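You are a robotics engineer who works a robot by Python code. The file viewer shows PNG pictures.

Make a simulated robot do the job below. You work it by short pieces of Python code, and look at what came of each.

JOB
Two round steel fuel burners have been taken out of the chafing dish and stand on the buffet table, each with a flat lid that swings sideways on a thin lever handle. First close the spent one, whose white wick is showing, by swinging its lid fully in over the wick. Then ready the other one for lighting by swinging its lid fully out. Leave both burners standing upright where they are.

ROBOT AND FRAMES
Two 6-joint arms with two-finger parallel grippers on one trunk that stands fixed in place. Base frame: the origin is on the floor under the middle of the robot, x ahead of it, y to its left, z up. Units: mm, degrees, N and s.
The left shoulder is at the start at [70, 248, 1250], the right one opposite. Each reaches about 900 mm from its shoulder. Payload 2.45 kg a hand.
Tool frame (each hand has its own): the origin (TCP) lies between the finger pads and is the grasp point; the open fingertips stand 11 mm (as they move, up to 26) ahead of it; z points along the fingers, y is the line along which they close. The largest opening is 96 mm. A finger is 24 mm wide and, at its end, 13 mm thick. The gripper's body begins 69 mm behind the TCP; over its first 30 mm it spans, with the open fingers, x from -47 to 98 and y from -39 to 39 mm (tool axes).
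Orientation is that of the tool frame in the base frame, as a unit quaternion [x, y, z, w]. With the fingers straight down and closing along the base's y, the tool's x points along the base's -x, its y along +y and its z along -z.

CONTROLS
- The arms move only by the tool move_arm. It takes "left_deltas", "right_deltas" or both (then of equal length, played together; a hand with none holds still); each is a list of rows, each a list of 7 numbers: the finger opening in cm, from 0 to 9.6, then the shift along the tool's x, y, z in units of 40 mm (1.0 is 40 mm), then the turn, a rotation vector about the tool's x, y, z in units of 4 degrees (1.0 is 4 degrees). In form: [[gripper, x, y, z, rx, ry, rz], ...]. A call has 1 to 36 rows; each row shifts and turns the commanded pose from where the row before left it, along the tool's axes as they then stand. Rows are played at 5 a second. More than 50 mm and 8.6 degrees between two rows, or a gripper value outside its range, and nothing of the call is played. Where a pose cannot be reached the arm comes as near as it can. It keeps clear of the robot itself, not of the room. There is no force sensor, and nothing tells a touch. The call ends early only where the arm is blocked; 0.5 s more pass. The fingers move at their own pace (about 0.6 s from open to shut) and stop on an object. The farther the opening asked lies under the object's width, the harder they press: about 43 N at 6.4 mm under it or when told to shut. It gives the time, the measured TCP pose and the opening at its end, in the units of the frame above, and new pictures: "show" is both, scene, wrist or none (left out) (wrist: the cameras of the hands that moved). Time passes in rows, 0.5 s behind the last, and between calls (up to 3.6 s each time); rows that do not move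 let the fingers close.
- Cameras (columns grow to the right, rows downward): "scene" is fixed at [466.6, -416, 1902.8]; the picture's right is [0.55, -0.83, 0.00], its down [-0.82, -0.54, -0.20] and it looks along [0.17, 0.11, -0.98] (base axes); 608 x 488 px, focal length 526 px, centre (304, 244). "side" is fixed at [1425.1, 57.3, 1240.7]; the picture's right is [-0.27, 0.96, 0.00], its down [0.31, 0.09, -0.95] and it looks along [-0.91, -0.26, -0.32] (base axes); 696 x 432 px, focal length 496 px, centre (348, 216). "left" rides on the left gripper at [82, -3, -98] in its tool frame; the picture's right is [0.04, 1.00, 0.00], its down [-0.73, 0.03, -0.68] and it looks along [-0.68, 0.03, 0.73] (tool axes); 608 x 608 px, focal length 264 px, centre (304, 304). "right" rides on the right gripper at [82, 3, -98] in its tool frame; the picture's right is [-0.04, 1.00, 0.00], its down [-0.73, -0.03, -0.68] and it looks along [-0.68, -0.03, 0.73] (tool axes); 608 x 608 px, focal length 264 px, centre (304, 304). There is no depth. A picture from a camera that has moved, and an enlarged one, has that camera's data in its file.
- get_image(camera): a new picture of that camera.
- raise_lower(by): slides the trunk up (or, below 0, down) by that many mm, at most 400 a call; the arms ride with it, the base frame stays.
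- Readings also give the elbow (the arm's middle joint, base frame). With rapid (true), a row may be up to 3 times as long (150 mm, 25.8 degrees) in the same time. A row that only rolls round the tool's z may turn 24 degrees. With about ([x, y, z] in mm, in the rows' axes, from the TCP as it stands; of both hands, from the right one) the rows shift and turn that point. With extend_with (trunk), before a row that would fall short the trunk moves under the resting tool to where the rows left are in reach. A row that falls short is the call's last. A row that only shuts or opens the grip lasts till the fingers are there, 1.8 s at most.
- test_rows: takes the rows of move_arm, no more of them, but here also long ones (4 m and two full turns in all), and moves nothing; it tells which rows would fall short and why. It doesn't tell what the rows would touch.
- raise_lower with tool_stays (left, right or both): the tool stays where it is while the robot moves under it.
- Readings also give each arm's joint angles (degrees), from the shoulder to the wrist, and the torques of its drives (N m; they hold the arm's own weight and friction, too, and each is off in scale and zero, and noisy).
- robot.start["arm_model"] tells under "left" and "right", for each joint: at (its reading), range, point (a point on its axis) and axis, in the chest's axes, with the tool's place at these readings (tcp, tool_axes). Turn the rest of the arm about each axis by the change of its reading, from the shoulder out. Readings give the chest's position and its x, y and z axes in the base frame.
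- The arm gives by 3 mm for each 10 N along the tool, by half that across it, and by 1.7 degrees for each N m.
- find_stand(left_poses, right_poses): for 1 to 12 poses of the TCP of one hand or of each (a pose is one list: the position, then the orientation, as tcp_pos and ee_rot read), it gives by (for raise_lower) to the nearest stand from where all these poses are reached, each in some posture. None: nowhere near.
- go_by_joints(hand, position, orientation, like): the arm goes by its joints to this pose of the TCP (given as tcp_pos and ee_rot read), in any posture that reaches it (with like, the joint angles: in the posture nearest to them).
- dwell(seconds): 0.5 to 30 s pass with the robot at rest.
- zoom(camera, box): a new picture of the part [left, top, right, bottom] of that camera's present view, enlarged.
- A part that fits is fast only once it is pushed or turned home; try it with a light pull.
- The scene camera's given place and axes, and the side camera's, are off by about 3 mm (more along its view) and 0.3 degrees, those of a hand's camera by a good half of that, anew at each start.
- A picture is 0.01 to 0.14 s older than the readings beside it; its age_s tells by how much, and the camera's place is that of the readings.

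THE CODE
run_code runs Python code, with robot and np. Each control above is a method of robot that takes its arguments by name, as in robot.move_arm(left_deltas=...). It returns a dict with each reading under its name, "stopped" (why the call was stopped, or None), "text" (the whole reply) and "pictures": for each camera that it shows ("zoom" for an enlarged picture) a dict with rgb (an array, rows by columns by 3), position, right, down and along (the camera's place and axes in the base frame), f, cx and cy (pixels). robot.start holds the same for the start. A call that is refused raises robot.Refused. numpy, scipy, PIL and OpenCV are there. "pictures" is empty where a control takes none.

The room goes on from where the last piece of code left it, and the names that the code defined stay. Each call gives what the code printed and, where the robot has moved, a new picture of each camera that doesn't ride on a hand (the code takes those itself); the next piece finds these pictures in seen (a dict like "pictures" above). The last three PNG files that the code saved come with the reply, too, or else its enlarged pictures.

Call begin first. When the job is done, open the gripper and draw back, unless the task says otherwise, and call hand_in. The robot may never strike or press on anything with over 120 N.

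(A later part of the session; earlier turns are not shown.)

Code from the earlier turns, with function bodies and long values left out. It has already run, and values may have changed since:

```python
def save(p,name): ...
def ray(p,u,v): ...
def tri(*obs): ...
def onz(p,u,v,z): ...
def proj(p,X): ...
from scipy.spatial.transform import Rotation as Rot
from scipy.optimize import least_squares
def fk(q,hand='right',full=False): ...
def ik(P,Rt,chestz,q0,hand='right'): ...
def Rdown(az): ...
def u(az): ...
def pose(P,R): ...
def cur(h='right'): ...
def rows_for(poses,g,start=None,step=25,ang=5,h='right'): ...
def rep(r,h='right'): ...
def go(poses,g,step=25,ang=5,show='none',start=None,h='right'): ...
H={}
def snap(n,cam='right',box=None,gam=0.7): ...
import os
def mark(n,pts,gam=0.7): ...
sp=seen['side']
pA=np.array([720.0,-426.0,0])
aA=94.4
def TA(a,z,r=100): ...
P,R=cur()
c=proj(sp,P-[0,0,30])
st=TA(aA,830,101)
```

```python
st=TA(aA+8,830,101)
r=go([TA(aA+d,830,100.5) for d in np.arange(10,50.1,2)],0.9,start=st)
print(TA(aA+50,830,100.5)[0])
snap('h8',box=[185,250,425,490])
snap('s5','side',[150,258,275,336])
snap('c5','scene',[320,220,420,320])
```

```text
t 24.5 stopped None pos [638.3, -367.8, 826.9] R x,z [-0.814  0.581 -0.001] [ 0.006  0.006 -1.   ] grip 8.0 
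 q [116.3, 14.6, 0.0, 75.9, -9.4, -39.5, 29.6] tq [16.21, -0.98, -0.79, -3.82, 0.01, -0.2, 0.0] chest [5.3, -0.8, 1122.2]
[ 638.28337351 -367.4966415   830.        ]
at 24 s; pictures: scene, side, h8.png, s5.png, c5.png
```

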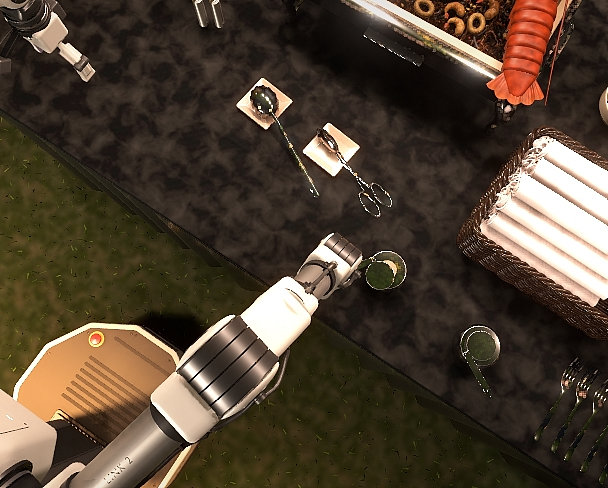

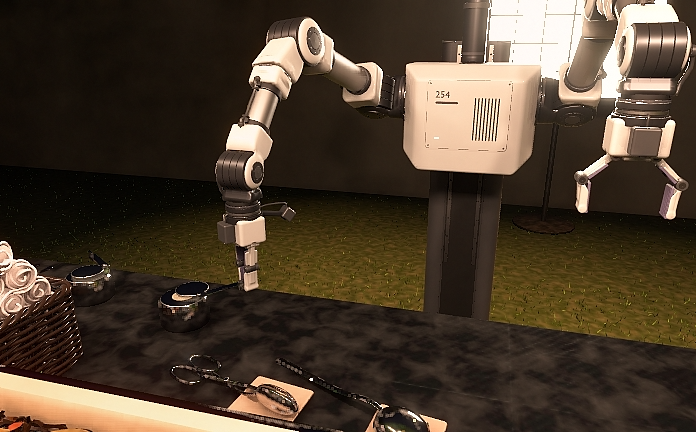

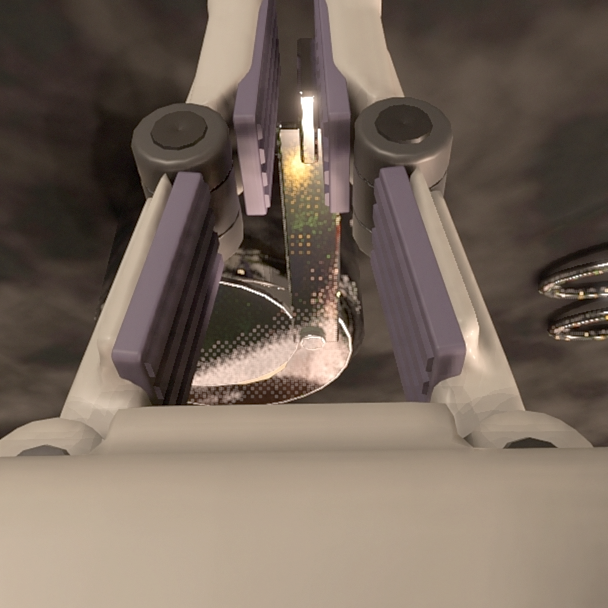

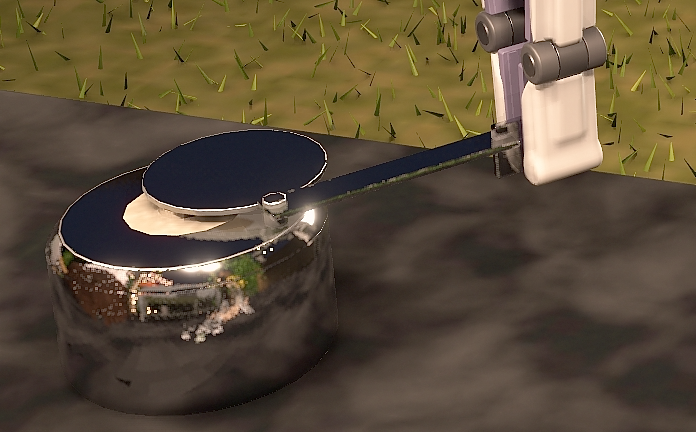

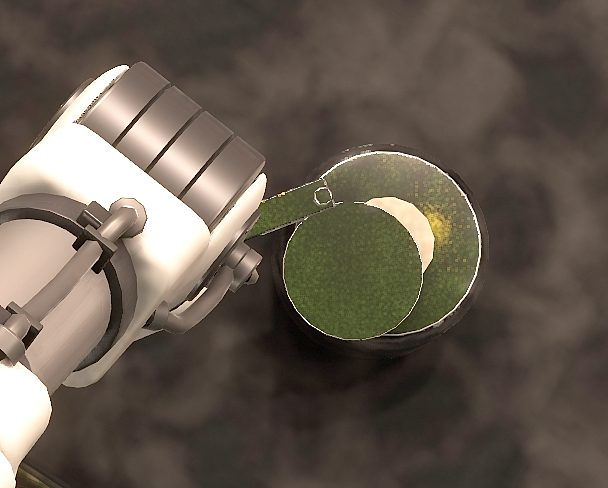

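```python
st=TA(aA+50,830,100.5)
r=go([TA(aA+d,831,100.5) for d in np.arange(52,82.1,2)],0.9,start=st)
print(TA(aA+82,831,100.5)[0])
snap('h9',box=[185,250,425,490])
snap('s6','side',[150,258,275,336])
snap('c6','scene',[320,220,420,320])
```

```text
t 28.0 stopped None pos [621.5, -422.1, 828.5] R x,z [-0.998  0.062  0.   ] [ 0.     0.004 -1.   ] grip 8.0 
 q [117.5, 21.2, 0.0, 76.6, -14.5, -40.0, -4.3] tq [16.02, -2.01, -0.6, -3.67, -0.13, -0.11, 0.01] chest [5.9, -0.8, 1122.0]
[ 619.69831379 -419.68955279  831.        ]
at 28 s; pictures: scene, side, h9.png, s6.png, c6.png
```

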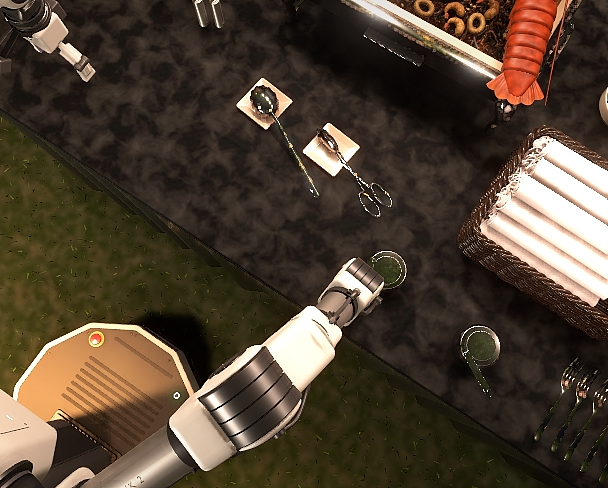

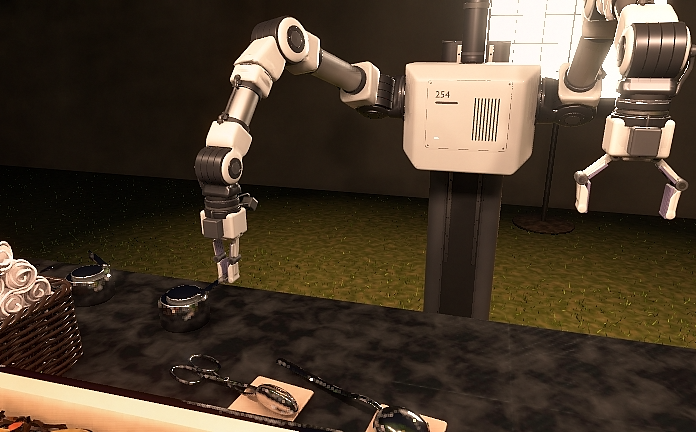

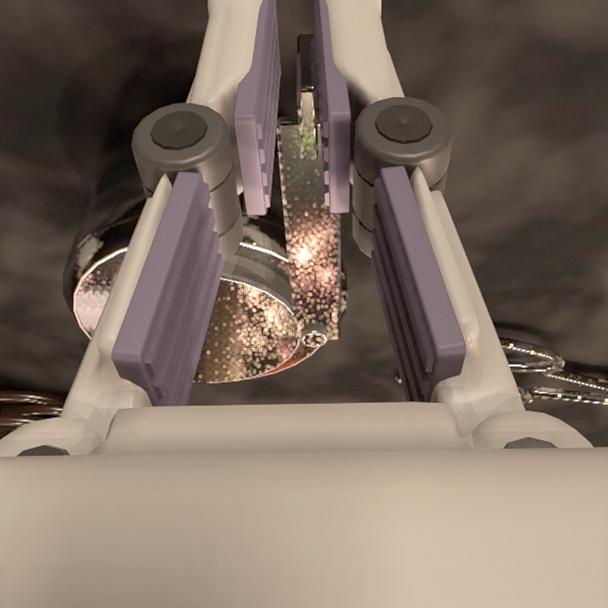

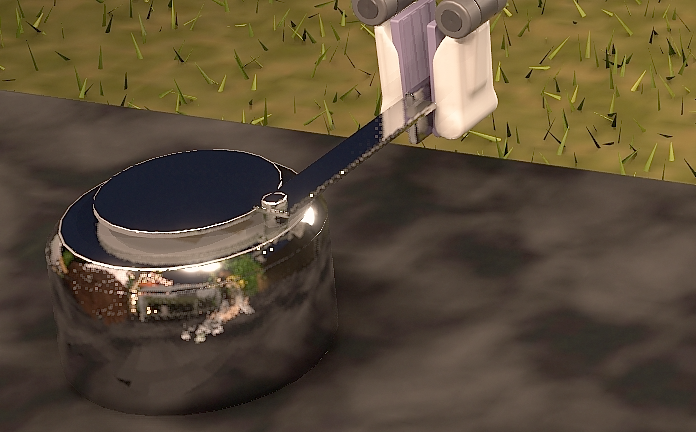

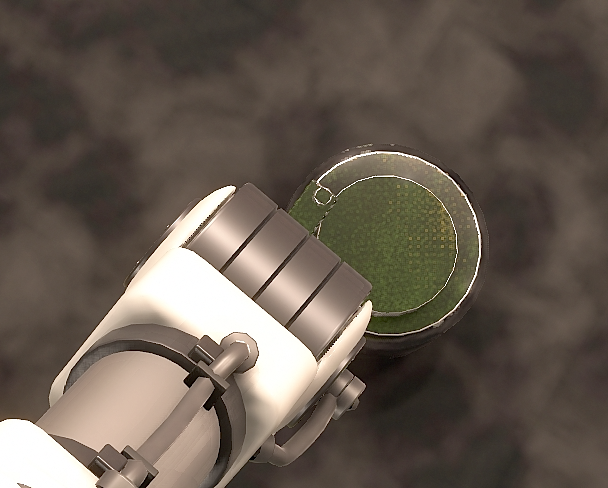

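```python
import cv2
from scipy.ndimage import map_coordinates
def circ(p,c0,r0,z,a0=0,a1=360,w=3.0):
    # fit a horizontal circle (world) to the bright rim line in picture p
    g=np.asarray(p['rgb']).astype(float).min(2);c=np.array(c0[:2],float);rr=r0
    for it in range(3):
        pts=[]
        for a in np.arange(a0,a1,3.):
            rs=np.linspace(rr-w,rr+w,41)
            X=np.c_[c[0]+rs*np.cos(np.radians(a)),c[1]+rs*np.sin(np.radians(a)),np.full(41,z)]
            uv=np.array([proj(p,x) for x in X]);v=map_coordinates(g,[uv[:,1]-.5,uv[:,0]-.5],order=1)
            k=v.argmax()
            if v[k]-np.median(v)>25 and 1<k<39: pts.append(X[k,:2])
        pts=np.array(pts)
        s=least_squares(lambda x:np.linalg.norm(pts-x[:2],axis=1)-x[2],[c[0],c[1],rr],loss='cauchy',f_scale=0.3)
        c=s.x[:2];rr=s.x[2]
    return c.round(2),round(rr,2),len(pts)
def measA(p):
    rim=circ(p,onz(p,388.5,243,812),39,812,-110,80)
    lid=circ(p,onz(p,388,244,817),29.5,817,-110,80)
    return rim,lid
print(measA(H['c6']))
dA=82
for k in range(3):
    r=go([TA(aA+dA+d,831,100.5) for d in (0.75,1.5)],0.9,start=TA(aA+dA,831,100.5));dA+=1.5
    p=snap('c7','scene',[320,220,420,320]);print(dA,measA(p))
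snap('s7','side',[150,258,275,336])
```

```text
((array([ 707.11, -465.76]), np.float64(39.58), 64), (array([ 705.5 , -465.76]), np.float64(29.69), 64))
t 28.7 stopped None pos [620.3, -422.3, 829.2] R x,z [-0.999  0.032 -0.002] [ 0.002 -0.    -1.   ] grip 8.0 
 q [117.6, 21.4, 0.0, 76.7, -15.1, -39.9, -5.7] tq [16.1, -1.69, -0.89, -3.57, -0.05, -0.14, 0.06] chest [6.0, -0.8, 1122.0]
83.5 ((array([ 707.08, -465.77]), np.float64(39.58), 64), (array([ 706.12, -465.8 ]), np.float64(29.75), 64))
t 29.6 stopped None pos [621.3, -426.8, 829.9] R x,z [-1.     0.008  0.   ] [ 0.  0. -1.] grip 8.0 
 q [117.6, 21.8, 0.0, 76.3, -15.1, -40.2, -7.4] tq [15.89, -1.69, -0.81, -4.08, 0.01, -0.23, -0.06] chest [5.9, -0.7, 1122.0]
85.0 ((array([ 707.07, -465.76]), np.float64(39.59), 64), (array([ 707.33, -465.81]), np.float64(29.75), 64))
t 30.4 stopped None pos [621.2, -427.7, 830.9] R x,z [-1.   -0.02 -0.  ] [-0.     0.006 -1.   ] grip 8.0 
 q [117.4, 22.0, 0.0, 75.7, -14.8, -40.7, -9.6] tq [15.21, -1.69, -0.85, -4.01, -0.05, -0.13, -0.06] chest [5.8, -0.6, 1122.0]
86.5 ((array([ 707.11, -466.02]), np.float64(39.61), 64), (array([ 707.57, -466.05]), np.float64(29.75), 63))
at 30 s; pictures: scene, side, c7.png, s7.png
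```

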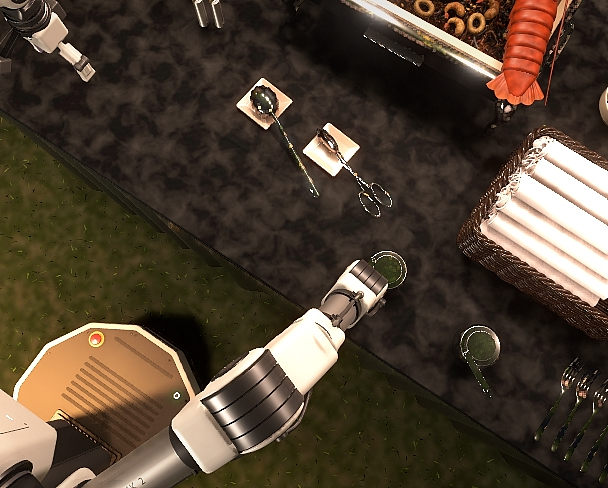

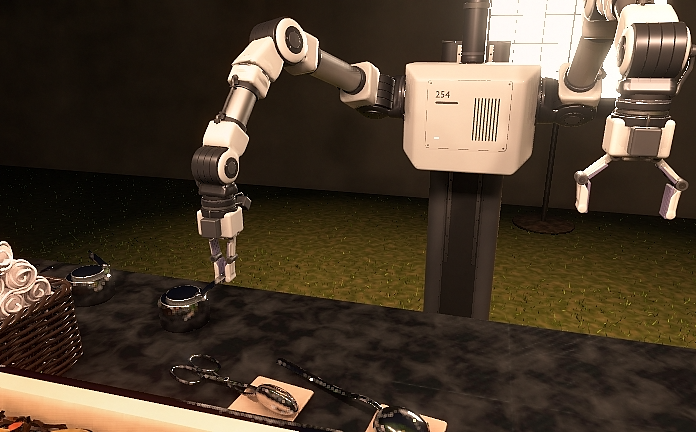

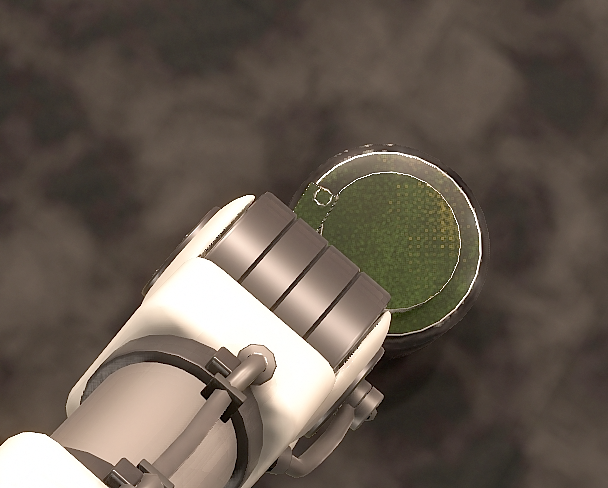

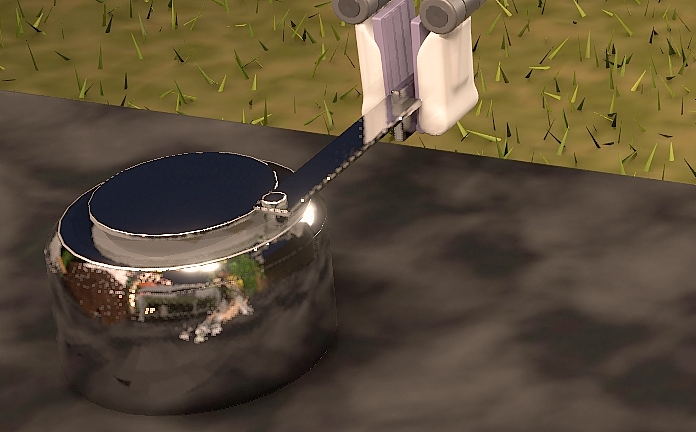

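```python
st=TA(aA+dA,831,100.5)
r=go([st,st],2.2,start=st)
r=go([TA(aA+dA,900,100.5)],2.2,start=st,step=12)
snap('h10',box=[185,180,425,420])
# go on to look at the second burner
r=go([([600,-620,900],Rdown(180))],9.6)
p=snap('c8','scene',[320,220,420,320]);print(measA(p))
snap('h11')
```

```text
t 31.2 stopped None pos [621.0, -428.2, 830.6] R x,z [-1.    -0.02   0.002] [-0.002  0.006 -1.   ] grip 21.9 
 q [117.3, 22.0, 0.0, 75.6, -14.7, -40.8, -9.7] tq [15.53, -2.21, -0.93, -3.52, -0.05, -0.15, 0.03] chest [5.9, -0.7, 1122.0]
t 32.9 stopped None pos [620.6, -428.6, 900.7] R x,z [-1.   -0.02 -0.  ] [-0.     0.006 -1.   ] grip 21.9 
 q [125.6, 22.5, 0.0, 77.7, -17.3, -47.0, -7.9] tq [14.12, -3.32, -0.55, -3.92, 0.0, -0.21, -0.04] chest [5.7, -0.8, 1122.0]
t 35.1 stopped None pos [598.9, -618.4, 896.5] R x,z [-1.    -0.006 -0.004] [ 0.004 -0.002 -1.   ] grip 96.3 
 q [118.9, 39.2, 0.0, 54.4, -20.5, -59.8, -25.4] tq [14.23, -4.99, -0.92, -4.95, -0.08, -0.13, 0.03] chest [4.4, -1.6, 1122.7]
((array([ 707.1 , -466.04]), np.float64(39.64), 64), (array([ 707.57, -466.09]), np.float64(29.76), 64))
at 35 s; pictures: scene, side, h10.png, c8.png, h11.png
```

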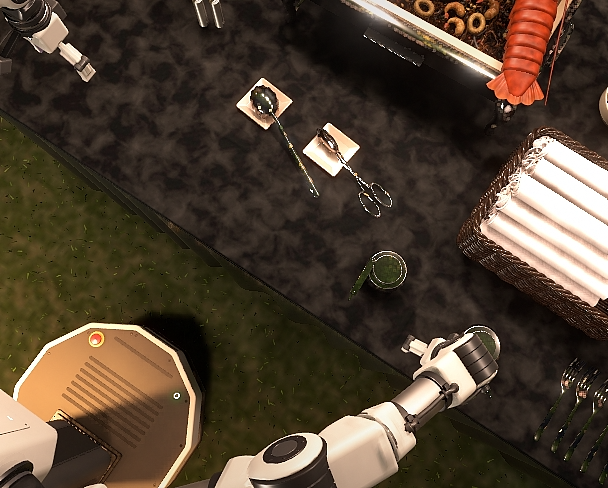

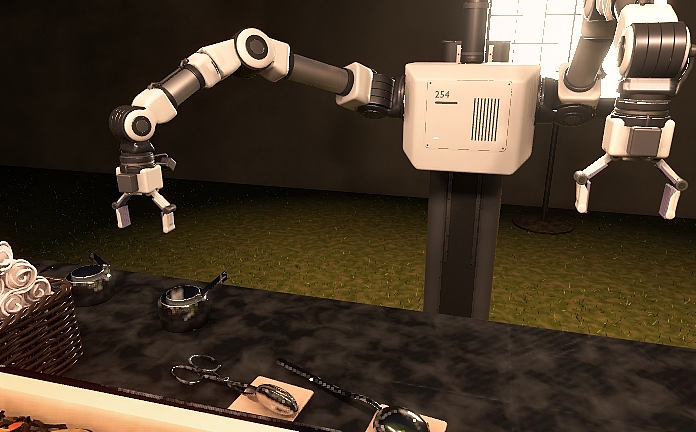

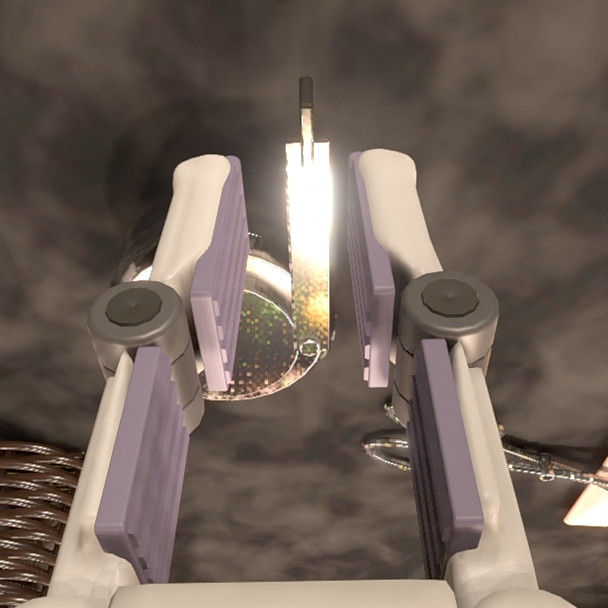

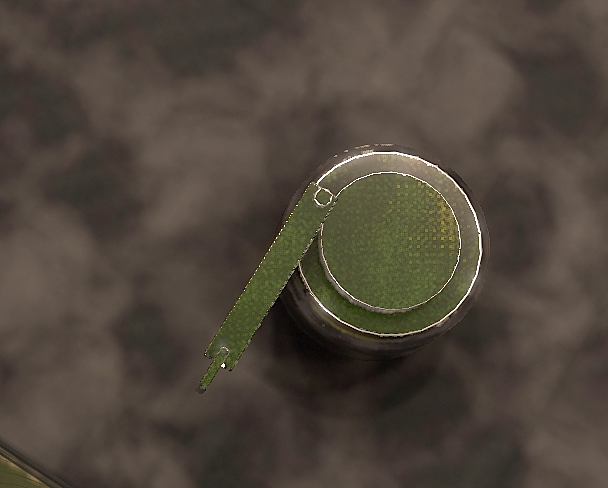

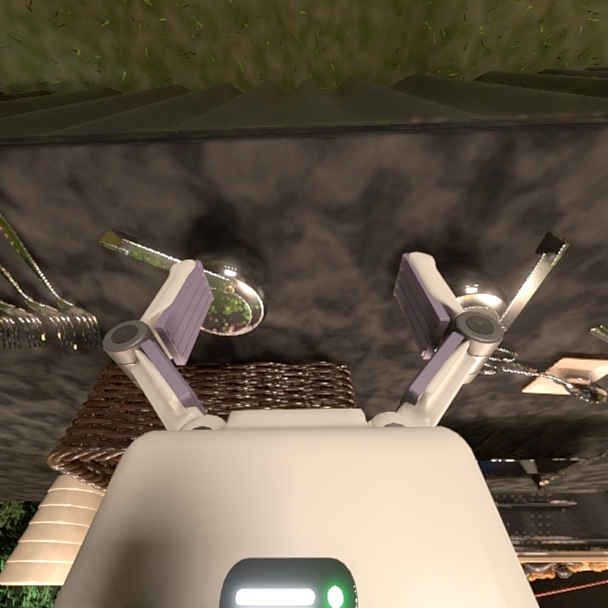

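```python
pB=np.array([659.5,-685.0,0])
def RB(a,t):
    R=Rdown(a);return Rot.from_rotvec(u(a)*np.radians(t)).as_matrix()@R
def TB(a,t,ztab=816,r=100.5,lift=0,side=0):
    R=RB(a,t)
    return (pB+r*u(a)+side*u(a+90)+[0,0,ztab+lift]-14*R[:,2],R)
print(RB(240,25)[:,2])
for cz in (1122,1060):
  print(cz)
  for a,t in [(240,20),(240,25),(240,28),(225,15),(225,20),(210,8),(210,15),(195,0),(195,8),(180,0),(150,0)]:
    for lift in (0,50):
        P,R=TB(a,t,lift=lift);q,e=ik(P,R,cz,[110,45,0,40,-10,-50,-60]);print(a,t,lift,q.round(0),round(e,1))
```

```text
[ 0.36599815 -0.21130913 -0.90630779]
1122
240 20 0 [  91.   46.    0.   21.    6.  -51. -109.] 0.0
240 20 50 [ 102.   47.    0.   28.   -4.  -51. -106.] 0.0
240 25 0 [ 101.   48.    0.   37.   -0.  -37. -109.] 0.0
240 25 50 [ 110.   49.    0.   41.  -11.  -39. -104.] 0.0
240 28 0 [ 104.   49.    0.   43.   -2.  -30. -109.] 0.0
240 28 50 [ 113.   51.    0.   47.  -14.  -33. -102.] 0.0
225 15 0 [100.  46.   0.  34.  -9. -49. -86.] 0.0
225 15 50 [109.  47.   0.  38. -17. -51. -83.] 0.0
225 20 0 [107.  47.   0.  45. -18. -37. -81.] 0.0
225 20 50 [115.  49.   0.  48. -26. -41. -77.] 0.0
210 8 0 [100.  45.   0.  33. -11. -57. -69.] 0.0
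210 8 50 [108.  46.   0.  37. -18. -60. -67.] 0.0
210 15 0 [109.  46.   0.  48. -25. -43. -59.] 0.0
210 15 50 [117.  47.   0.  51. -32. -47. -57.] 0.0
195 0 0 [ 97.  44.   0.  28.  -5. -68. -57.] 0.0
195 0 50 [106.  45.   0.  32. -12. -70. -55.] 0.0
195 8 0 [108.  45.   0.  46. -21. -52. -47.] 0.0
195 8 50 [115.  46.   0.  49. -27. -56. -44.] 0.0
180 0 0 [106.  44.   0.  43. -13. -59. -36.] 0.0
180 0 50 [114.  45.   0.  46. -19. -63. -34.] 0.0
150 0 0 [111.  42.   0.  54. -18. -54.   1.] 0.0
150 0 50 [118.  42.   0.  56. -22. -58.   4.] 0.0
1060
240 20 0 [ 104.   47.    0.   29.   -6.  -52. -105.] 0.0
240 20 50 [ 111.   47.    0.   30.  -11.  -56. -103.] 0.0
240 25 0 [ 112.   50.    0.   42.  -13.  -40. -103.] 0.0
240 25 50 [119.  50.   0.  43. -19. -44. -99.] 0.0
240 28 0 [ 115.   51.    0.   47.  -16.  -34. -101.] 0.0
240 28 50 [122.  51.   0.  48. -24. -38. -97.] 0.0
225 15 0 [110.  47.   0.  38. -18. -52. -83.] 0.0
225 15 50 [117.  47.   0.  38. -23. -57. -81.] 0.0
225 20 0 [117.  49.   0.  49. -28. -42. -76.] 0.0
225 20 50 [123.  49.   0.  49. -33. -47. -74.] 0.0
210 8 0 [110.  46.   0.  37. -19. -61. -67.] 0.0
210 8 50 [116.  46.   0.  37. -23. -65. -66.] 0.0
210 15 0 [118.  48.   0.  51. -33. -48. -56.] 0.0
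210 15 50 [125.  48.   0.  52. -37. -53. -55.] 0.0
195 0 0 [107.  45.   0.  33. -13. -70. -54.] 0.0
195 0 50 [113.  45.   0.  33. -17. -75. -53.] 0.0
195 8 0 [117.  46.   0.  49. -28. -57. -44.] 0.0
195 8 50 [123.  46.   0.  49. -32. -62. -43.] 0.0
180 0 0 [115.  45.   0.  46. -20. -64. -33.] 0.0
180 0 50 [121.  45.   0.  46. -23. -69. -32.] 0.0
150 0 0 [120.  42.   0.  57. -23. -59.   4.] 0.0
150 0 50 [126.  42.   0.  57. -26. -64.   6.] 0.0
at 35 s; pictures: none, as the robot has not moved
```

```python
def lean(a): return max(0,24*(a-180)/60)
T1=TB(215,14,lift=75,r=85);T2=TB(240,24,lift=55,r=90)
print(robot.test_rows(right_deltas=rows_for([T1,T2],9.6))['text'])
r=go([T1],9.6)
p=snap('tmp');c=proj(p,pB+35*u(240)+[0,0,818]);snap('b1',box=[c[0]-100,c[1]-110,c[0]+100,c[1]+90])
r=go([T2],9.6)
p=snap('tmp');c=proj(p,pB+35*u(240)+[0,0,818]);snap('b2',box=[c[0]-110,c[1]-120,c[0]+110,c[1]+100])
os.remove('tmp.png')
```

```text
every row is in reach
t 37.9 stopped None pos [588.6, -733.3, 906.5] R x,z [-0.826 -0.564  0.001] [ 0.134 -0.198 -0.971] grip 96.3 
 q [117.4, 46.1, 0.0, 46.1, -27.9, -52.4, -64.4] tq [13.04, -5.54, -0.96, -5.54, -0.09, 0.06, 0.0] chest [4.2, -2.0, 1122.7]
t 39.5 stopped None pos [610.5, -760.4, 882.7] R x,z [-0.493 -0.87   0.004] [ 0.355 -0.205 -0.912] grip 96.3 
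 q [113.3, 49.0, 0.0, 44.5, -14.8, -38.6, -100.8] tq [13.02, -4.0, -0.73, -5.23, -0.01, 0.25, -0.05] chest [5.3, -2.4, 1122.8]
at 40 s; pictures: scene, side, b1.png, b2.png
```

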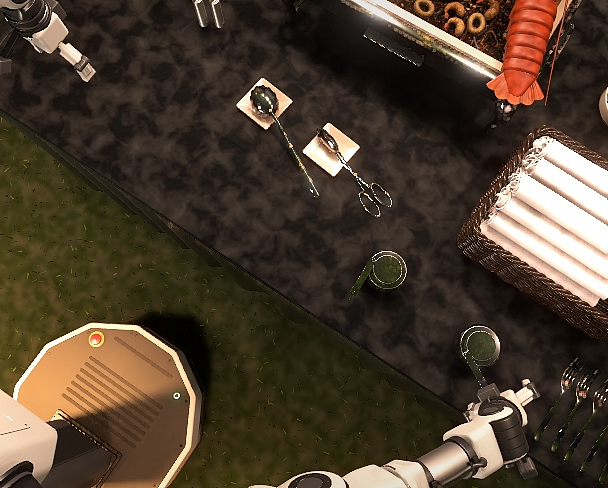

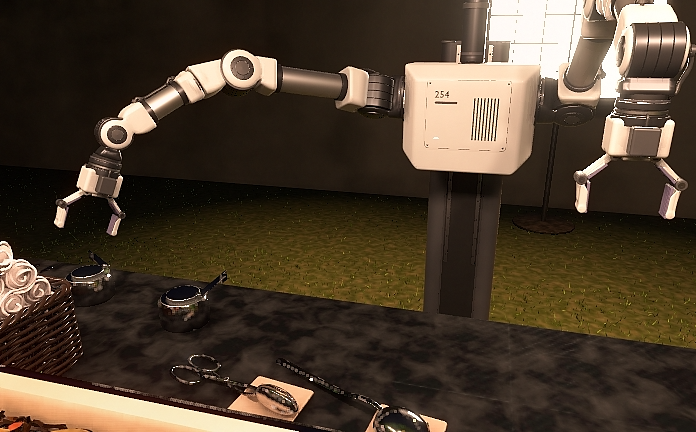

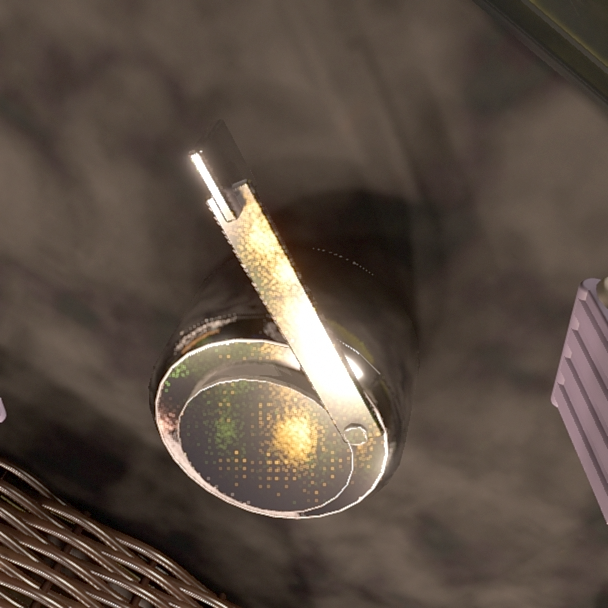

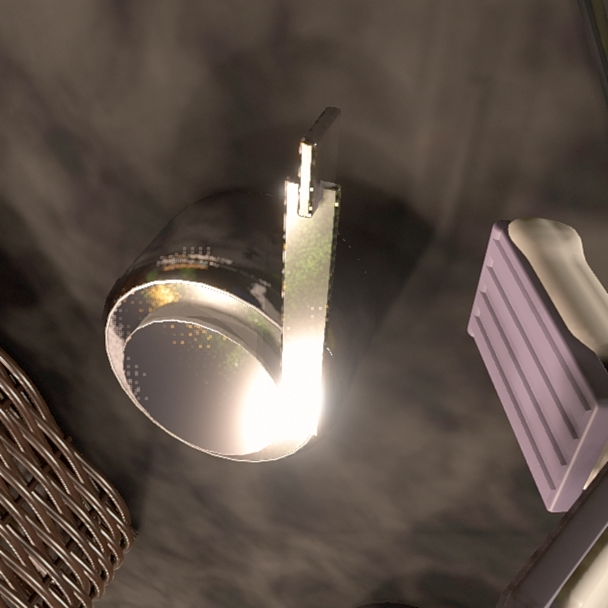

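```python
a,b=H['b1'],H['b2']
pv=onz(a,356,435,819.8);print('piv',pv,onz(H['h11'],230,289,819.8))
to=tri((a,196,153),(b,307,141));print('tab outer',to,onz(a,196,153,823.7),onz(b,307,141,823.7))
print('tab inner',tri((a,229,219),(b,305,216)),onz(a,229,219,823.7),onz(b,305,216,823.7))
print('tab outer bottom',tri((a,221,121),(b,334,108)))
d=onz(a,196,153,823.7)-pv;print(np.degrees(np.arctan2(d[1],d[0]))%360,np.hypot(d[0],d[1]))
for p in (a,b): print('lid',circ(p,pv+34.5*u(330),29.7,817,w=3), 'rim',circ(p,pv+34.5*u(330),39.6,812,w=3))
```

```text
piv [ 661.1 -683.   819.8] [ 661.1 -682.5  819.8]
tab outer (array([ 614. , -766.9,  818.8]), [0.4, 0.4]) [ 610.6 -766.7  823.7] [ 611.9 -768.2  823.7]
tab inner (array([ 620.6, -751.5,  824.2]), [0.3, 0.3]) [ 620.6 -751.5  823.7] [ 621.2 -751.3  823.7]
tab outer bottom (array([ 613.8, -766.6,  799. ]), [0.6, 0.6])
238.89551727491178 97.75448838800195
lid (array([ 691.68, -699.91]), np.float64(30.04), 103) rim (array([ 689.71, -700.4 ]), np.float64(39.53), 106)
lid (array([ 693.17, -699.31]), np.float64(30.34), 87) rim (array([ 691.2 , -700.66]), np.float64(39.82), 89)
at 40 s; pictures: none, as the robot has not moved
```

```python
pB=np.array([661.0,-683.2,0]);aB=239.5
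def TBb(a,back=0,**k):
    P,R=TB(a,lean(a),**k);return (P-back*R[:,2],R)
r=go([TBb(aB,45)],2.4,step=10)
r=go([TBb(aB,28)],2.4,step=8)
print(TBb(aB,28)[0])
snap('b3',box=[185,190,425,430])
snap('sb3','side',[40,230,156,302])
```

```text
t 40.5 stopped None pos [588.9, -757.9, 871.3] R x,z [-0.51  -0.86  -0.002] [ 0.349 -0.205 -0.915] grip 24.2 
 q [117.8, 51.9, 0.0, 52.4, -22.8, -34.2, -95.6] tq [11.7, -6.0, -1.12, -5.46, 0.02, 0.19, -0.06] chest [4.9, -2.1, 1122.8]
t 41.6 stopped None pos [596.3, -760.7, 855.2] R x,z [-0.509 -0.861  0.   ] [ 0.347 -0.205 -0.915] grip 24.2 
 q [112.8, 50.5, 0.0, 48.6, -16.0, -34.3, -99.6] tq [12.28, -3.91, -1.07, -4.64, -0.03, 0.3, 0.01] chest [5.2, -2.1, 1122.8]
[ 595.38872594 -761.19151242  854.42830605]
at 42 s; pictures: scene, side, b3.png, sb3.png
```

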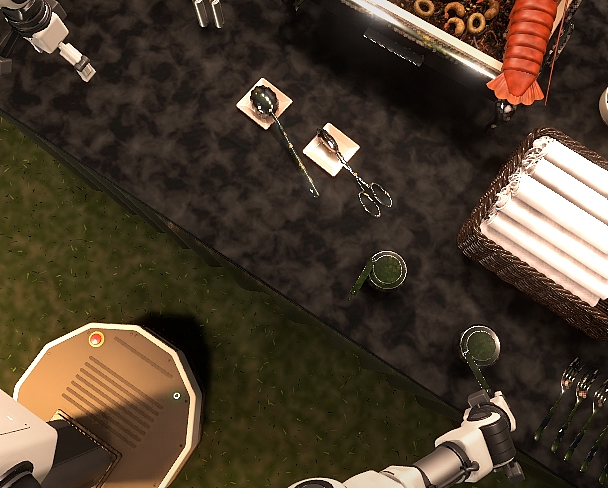

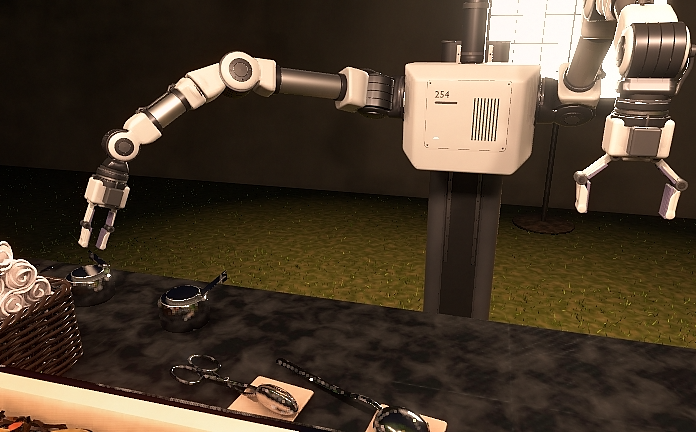

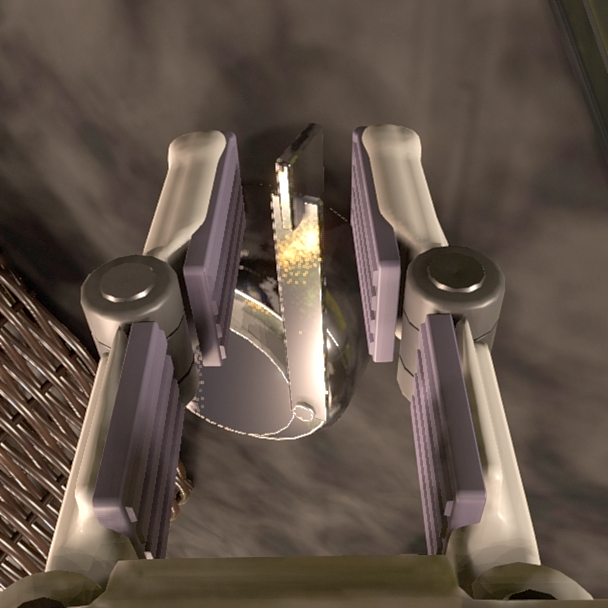

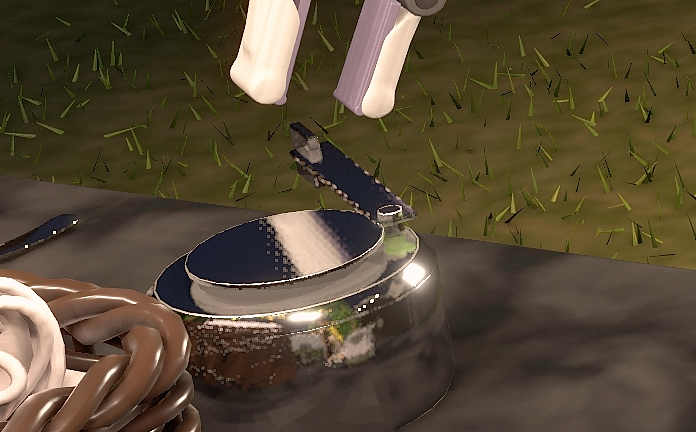

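```python
def measB(p,ang=330):
    rim=circ(p,onz(p,283,176,812),39.5,812,-110,60)
    return rim
p=snap('cb0','scene',[435,310,535,410]);print(measB(p));os.remove('cb0.png')
st=TBb(aB,28)
r=go([TBb(aB,0,r=99.5)],2.4,step=6,start=st)
st=TBb(aB,0,r=99.5)
r=go([st,st],1.7,start=st)
snap('b4',box=[185,220,425,460])
aa=aB-12
r=go([TBb(a,0,r=99.5) for a in np.arange(aB-1.5,aa-.01,-1.5)],1.7,start=st)
print(TBb(aa,0,r=99.5)[0])
snap('b5',box=[185,220,425,460])
p=snap('cb1','scene',[435,310,535,410]);print(measB(p))
```

```text
(array([ 677.62, -705.84]), np.float64(40.22), 57)
t 43.1 stopped None pos [605.0, -763.1, 827.3] R x,z [-0.512 -0.859  0.002] [ 0.346 -0.208 -0.915] grip 24.2 
 q [104.3, 48.3, 0.0, 41.1, -5.1, -35.6, -105.4] tq [12.99, -3.31, -0.55, -5.1, -0.08, 0.25, -0.04] chest [5.1, -2.1, 1122.8]
t 43.9 stopped None pos [605.4, -764.1, 828.4] R x,z [-0.51  -0.86  -0.004] [ 0.347 -0.201 -0.916] grip 17.4 
 q [103.9, 48.2, 0.0, 40.5, -4.6, -36.0, -105.6] tq [13.22, -2.45, -0.73, -5.52, 0.0, 0.3, -0.03] chest [5.3, -2.1, 1122.8]
t 45.9 stopped None pos [591.0, -751.2, 829.8] R x,z [-0.674 -0.739 -0.005] [ 0.244 -0.216 -0.946] grip 16.9 
 q [107.2, 47.5, 0.0, 44.7, -16.7, -38.8, -84.5] tq [13.25, -3.73, -0.78, -5.0, -0.04, 0.23, -0.08] chest [5.2, -2.0, 1122.8]
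[ 590.41829804 -753.47978581  829.23726006]
(array([ 677.78, -705.78]), np.float64(40.21), 57)
at 46 s; pictures: scene, side, b4.png, b5.png, cb1.png
```

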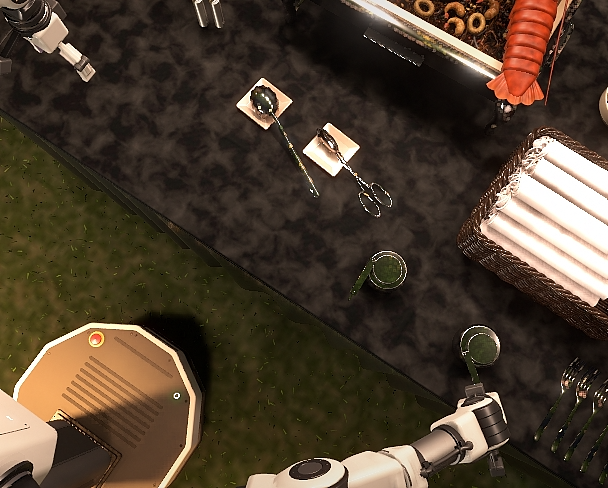

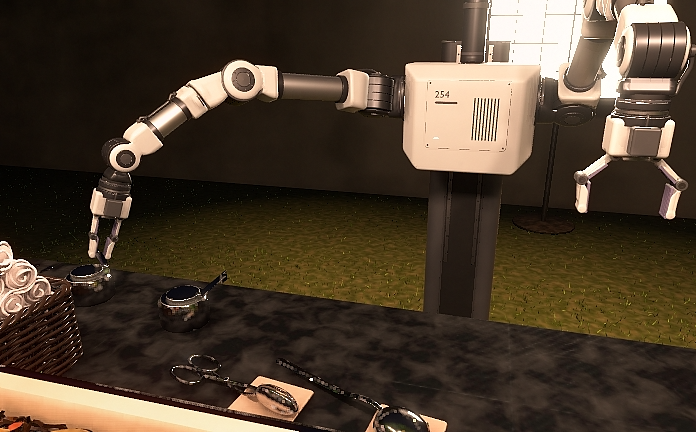

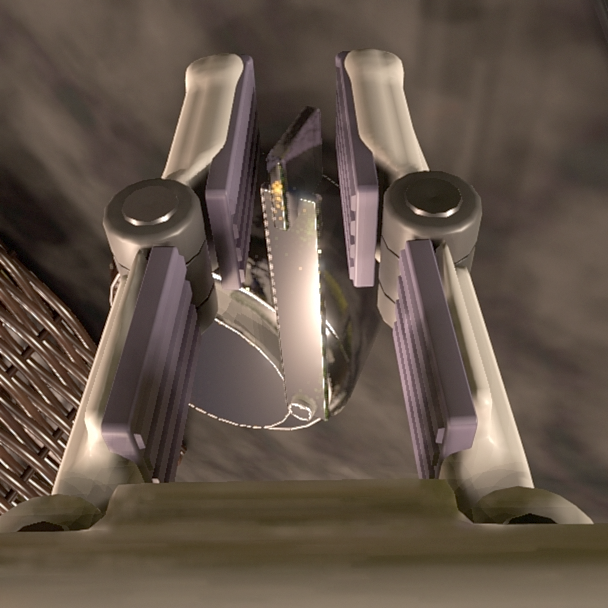

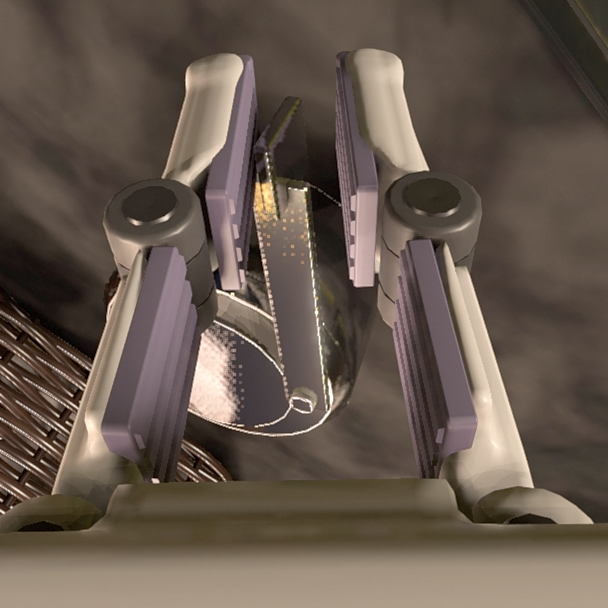

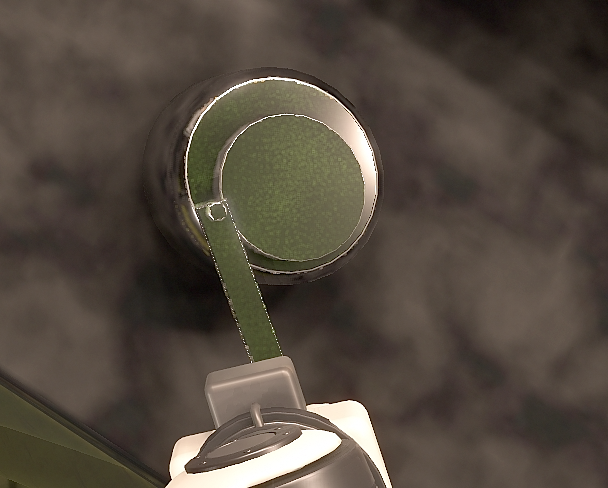

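```python
st=TBb(aa,0,r=99.5);a0=aa;aa=aB-48
r=go([TBb(a,0,r=99.5) for a in np.arange(a0-2,aa-.01,-2)],1.7,start=st)
print(TBb(aa,0,r=99.5)[0])
snap('b6',box=[185,220,425,460])
snap('sb6','side',[40,230,156,302])
p=snap('cb2','scene',[435,310,535,410]);print(measB(p))
```

```text
t 49.8 stopped None pos [563.5, -699.5, 828.6] R x,z [-0.979 -0.203  0.   ] [ 0.016 -0.079 -0.997] grip 16.9 
 q [108.6, 45.0, 0.0, 46.2, -19.2, -54.6, -44.7] tq [12.92, -3.67, -0.59, -5.1, -0.01, -0.12, -0.03] chest [5.3, -1.9, 1122.8]
[ 563.27364458 -701.93686477  829.9549043 ]
(array([ 678.8 , -705.57]), np.float64(39.41), 50)
at 50 s; pictures: scene, side, b6.png, sb6.png, cb2.png
```

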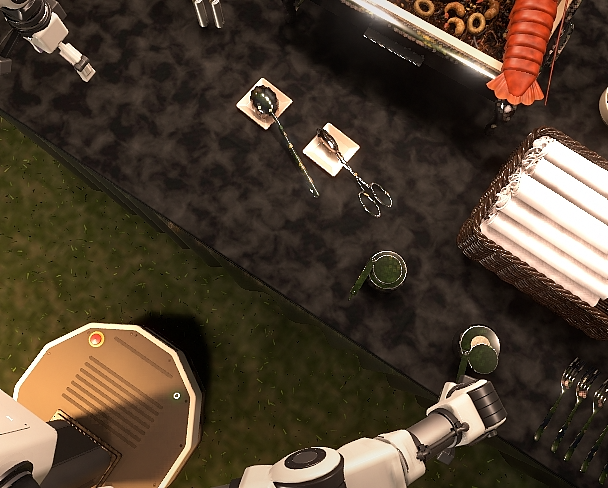

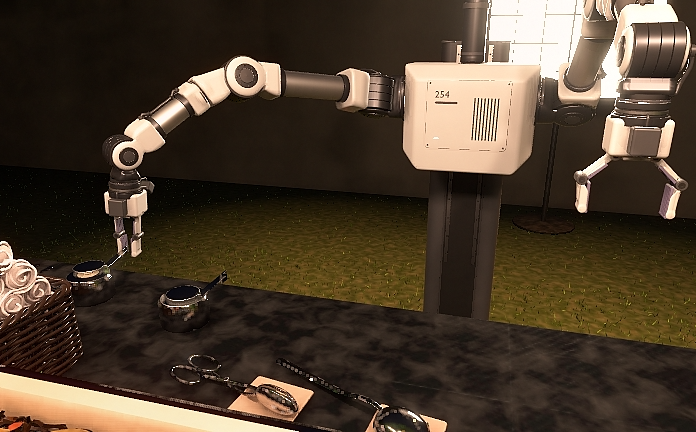

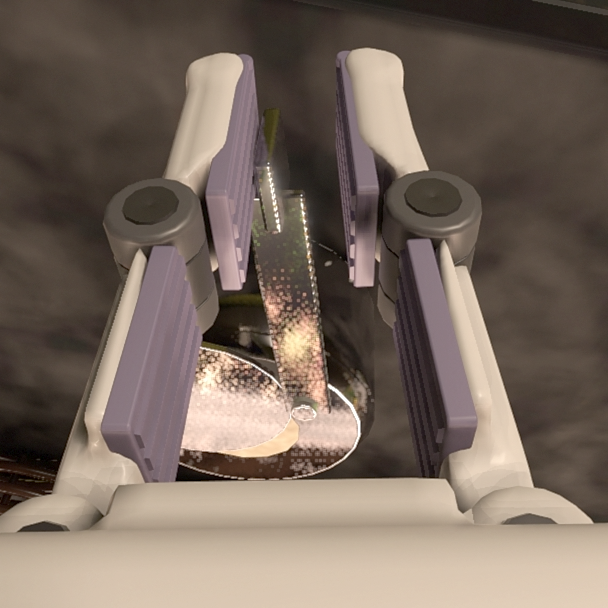

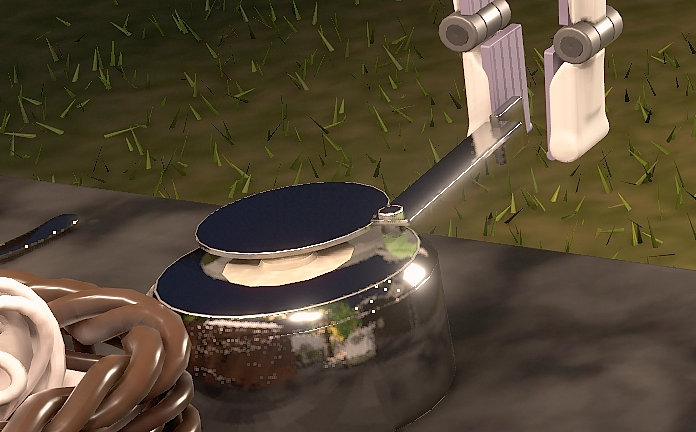

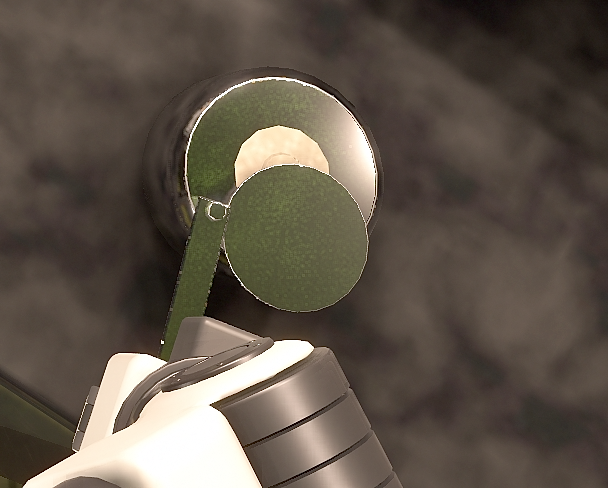

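```python
st=TBb(aa,0,r=99.5);a0=aa;aa=aB-82
r=go([TBb(a,0,r=99.5) for a in np.arange(a0-2,aa-.01,-2)],1.7,start=st)
print(TBb(aa,0,r=99.5)[0])
snap('b7',box=[185,220,425,460])
snap('sb7','side',[55,235,171,307])
p=snap('cb3','scene',[435,310,535,410])
```

```text
t 53.7 stopped None pos [568.4, -642.1, 828.9] R x,z [-0.924  0.382  0.   ] [ 0.  0. -1.] grip 16.9 
 q [113.0, 42.9, 0.0, 55.6, -19.2, -53.1, -6.2] tq [13.63, -3.6, -0.97, -4.5, -0.05, -0.18, -0.03] chest [4.8, -1.8, 1122.6]
[ 569.07398652 -645.12299848  830.        ]
at 54 s; pictures: scene, side, b7.png, sb7.png, cb3.png
```

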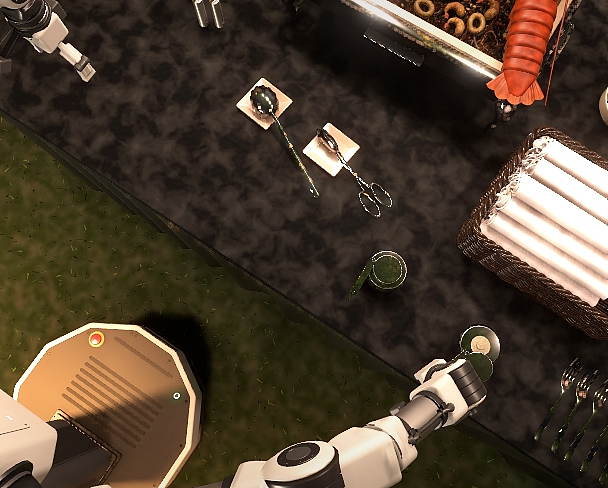

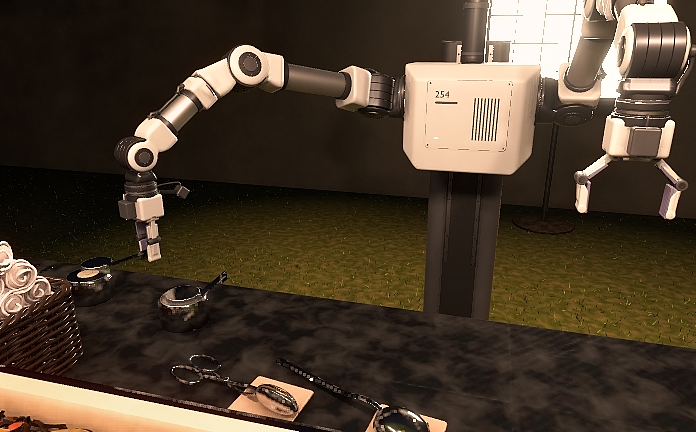

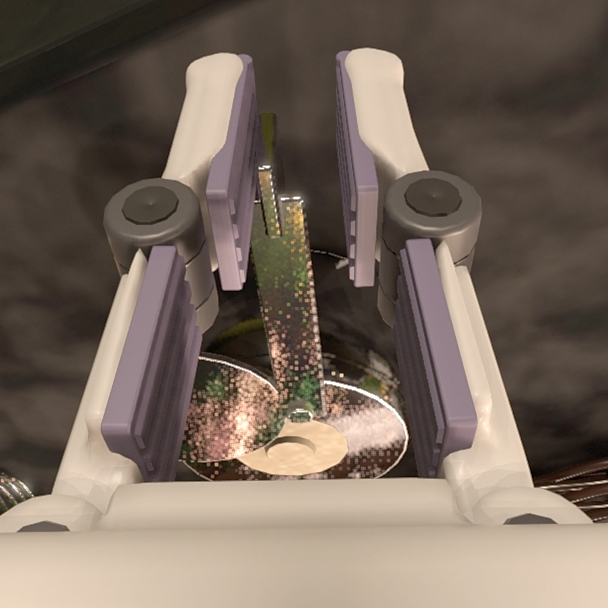

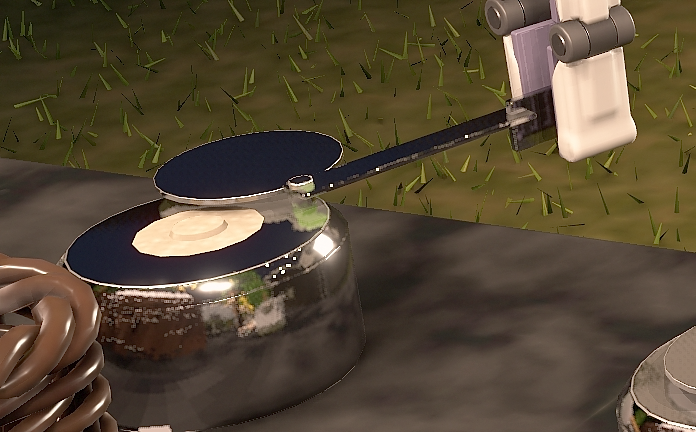

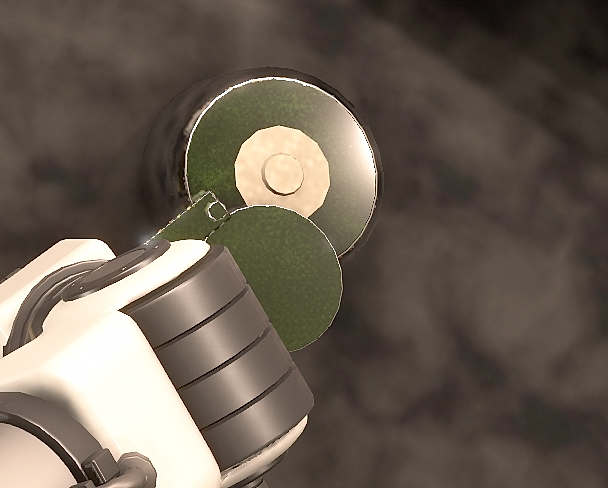

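```python
def track(p0,p1,c,h=14,s=25):
    g0=np.asarray(p0['rgb']).astype(np.float32).mean(2);g1=np.asarray(p1['rgb']).astype(np.float32).mean(2)
    x,y=c;hx,hy=h if isinstance(h,tuple) else (h,h)
    T=g0[y-hy:y+hy+1,x-hx:x+hx+1];W=g1[y-hy-s:y+hy+s+1,x-hx-s:x+hx+s+1]
    m=cv2.matchTemplate(W,T,cv2.TM_CCOEFF_NORMED);j,i=np.unravel_index(m.argmax(),m.shape)
    def sub(a,b,c_): return 0.5*(a-c_)/(a-2*b+c_)
    return np.array([i-s+sub(m[j,i-1],m[j,i],m[j,i+1]),j-s+sub(m[j-1,i],m[j,i],m[j+1,i])]).round(1),round(float(m.max()),2)
for k in range(7):
    st=TBb(aa,0,r=99.5)
    r=go([TBb(aa-1,0,r=99.5),TBb(aa-2,0,r=99.5)],1.7,start=st);aa-=2
    ps=snap('sb8','side',[55,235,171,307]);pc=snap('cb4','scene',[435,310,535,410])
    t1=track(H['sb7'],ps,(300,182),(14,8));t2=track(H['cb3'],pc,(282,160),(50,38))
    print('>>',aB-aa,'pivot side px',t1,'wick scene px',t2)
    if np.linalg.norm(t1[0])>2.5: break
```

```text
t 54.6 stopped None pos [572.2, -638.0, 829.8] R x,z [-0.911  0.413  0.003] [-0.001  0.004 -1.   ] grip 16.9 
 q [112.9, 42.5, 0.0, 55.5, -18.8, -53.4, -4.4] tq [13.94, -3.89, -0.78, -4.5, -0.04, -0.16, 0.05] chest [4.8, -1.9, 1122.6]
>> 84.0 pivot side px (array([-0., -0.]), 0.98) wick scene px (array([-0., -0.]), 1.0)
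t 55.4 stopped None pos [573.4, -635.4, 829.5] R x,z [-0.895  0.446 -0.002] [ 0.001 -0.002 -1.   ] grip 16.9 
 q [113.4, 42.3, 0.0, 56.5, -19.5, -52.5, -1.2] tq [13.65, -3.78, -0.71, -4.29, -0.03, -0.13, -0.06] chest [4.8, -1.8, 1122.6]
>> 86.0 pivot side px (array([-0., -0.]), 0.96) wick scene px (array([-0., -0.]), 1.0)
t 56.2 stopped None pos [572.9, -634.2, 829.7] R x,z [-0.878  0.479  0.004] [-0.003  0.003 -1.   ] grip 16.9 
 q [113.3, 42.0, 0.0, 56.5, -19.2, -52.8, 0.9] tq [13.87, -4.09, -0.73, -4.7, 0.02, -0.23, 0.01] chest [4.8, -1.9, 1122.6]
>> 88.0 pivot side px (array([0.1, 0. ]), 0.94) wick scene px (array([-0., -0.]), 1.0)
t 56.9 stopped None pos [575.7, -631.0, 829.1] R x,z [-0.862  0.507  0.004] [-0.003  0.003 -1.   ] grip 17.1 
 q [113.1, 41.7, 0.0, 56.4, -18.9, -52.9, 2.7] tq [13.81, -4.43, -1.23, -4.42, 0.12, -0.22, 0.07] chest [4.8, -1.8, 1122.6]
>> 90.0 pivot side px (array([1.1, 0.7]), 0.79) wick scene px (array([-0.7, -0.2]), 0.97)
t 57.8 stopped None pos [578.4, -627.4, 829.7] R x,z [-0.841  0.541  0.002] [-0.002  0.001 -1.   ] grip 16.6 
 q [113.1, 41.2, 0.0, 56.6, -18.9, -52.7, 5.6] tq [14.32, -3.85, -0.61, -4.36, -0.09, -0.12, 0.07] chest [4.9, -1.8, 1122.6]
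>> 92.0 pivot side px (array([3.3, 1.9]), 0.84) wick scene px (array([-1.7, -1. ]), 0.97)
at 58 s; pictures: scene, side, sb8.png, cb4.png
```

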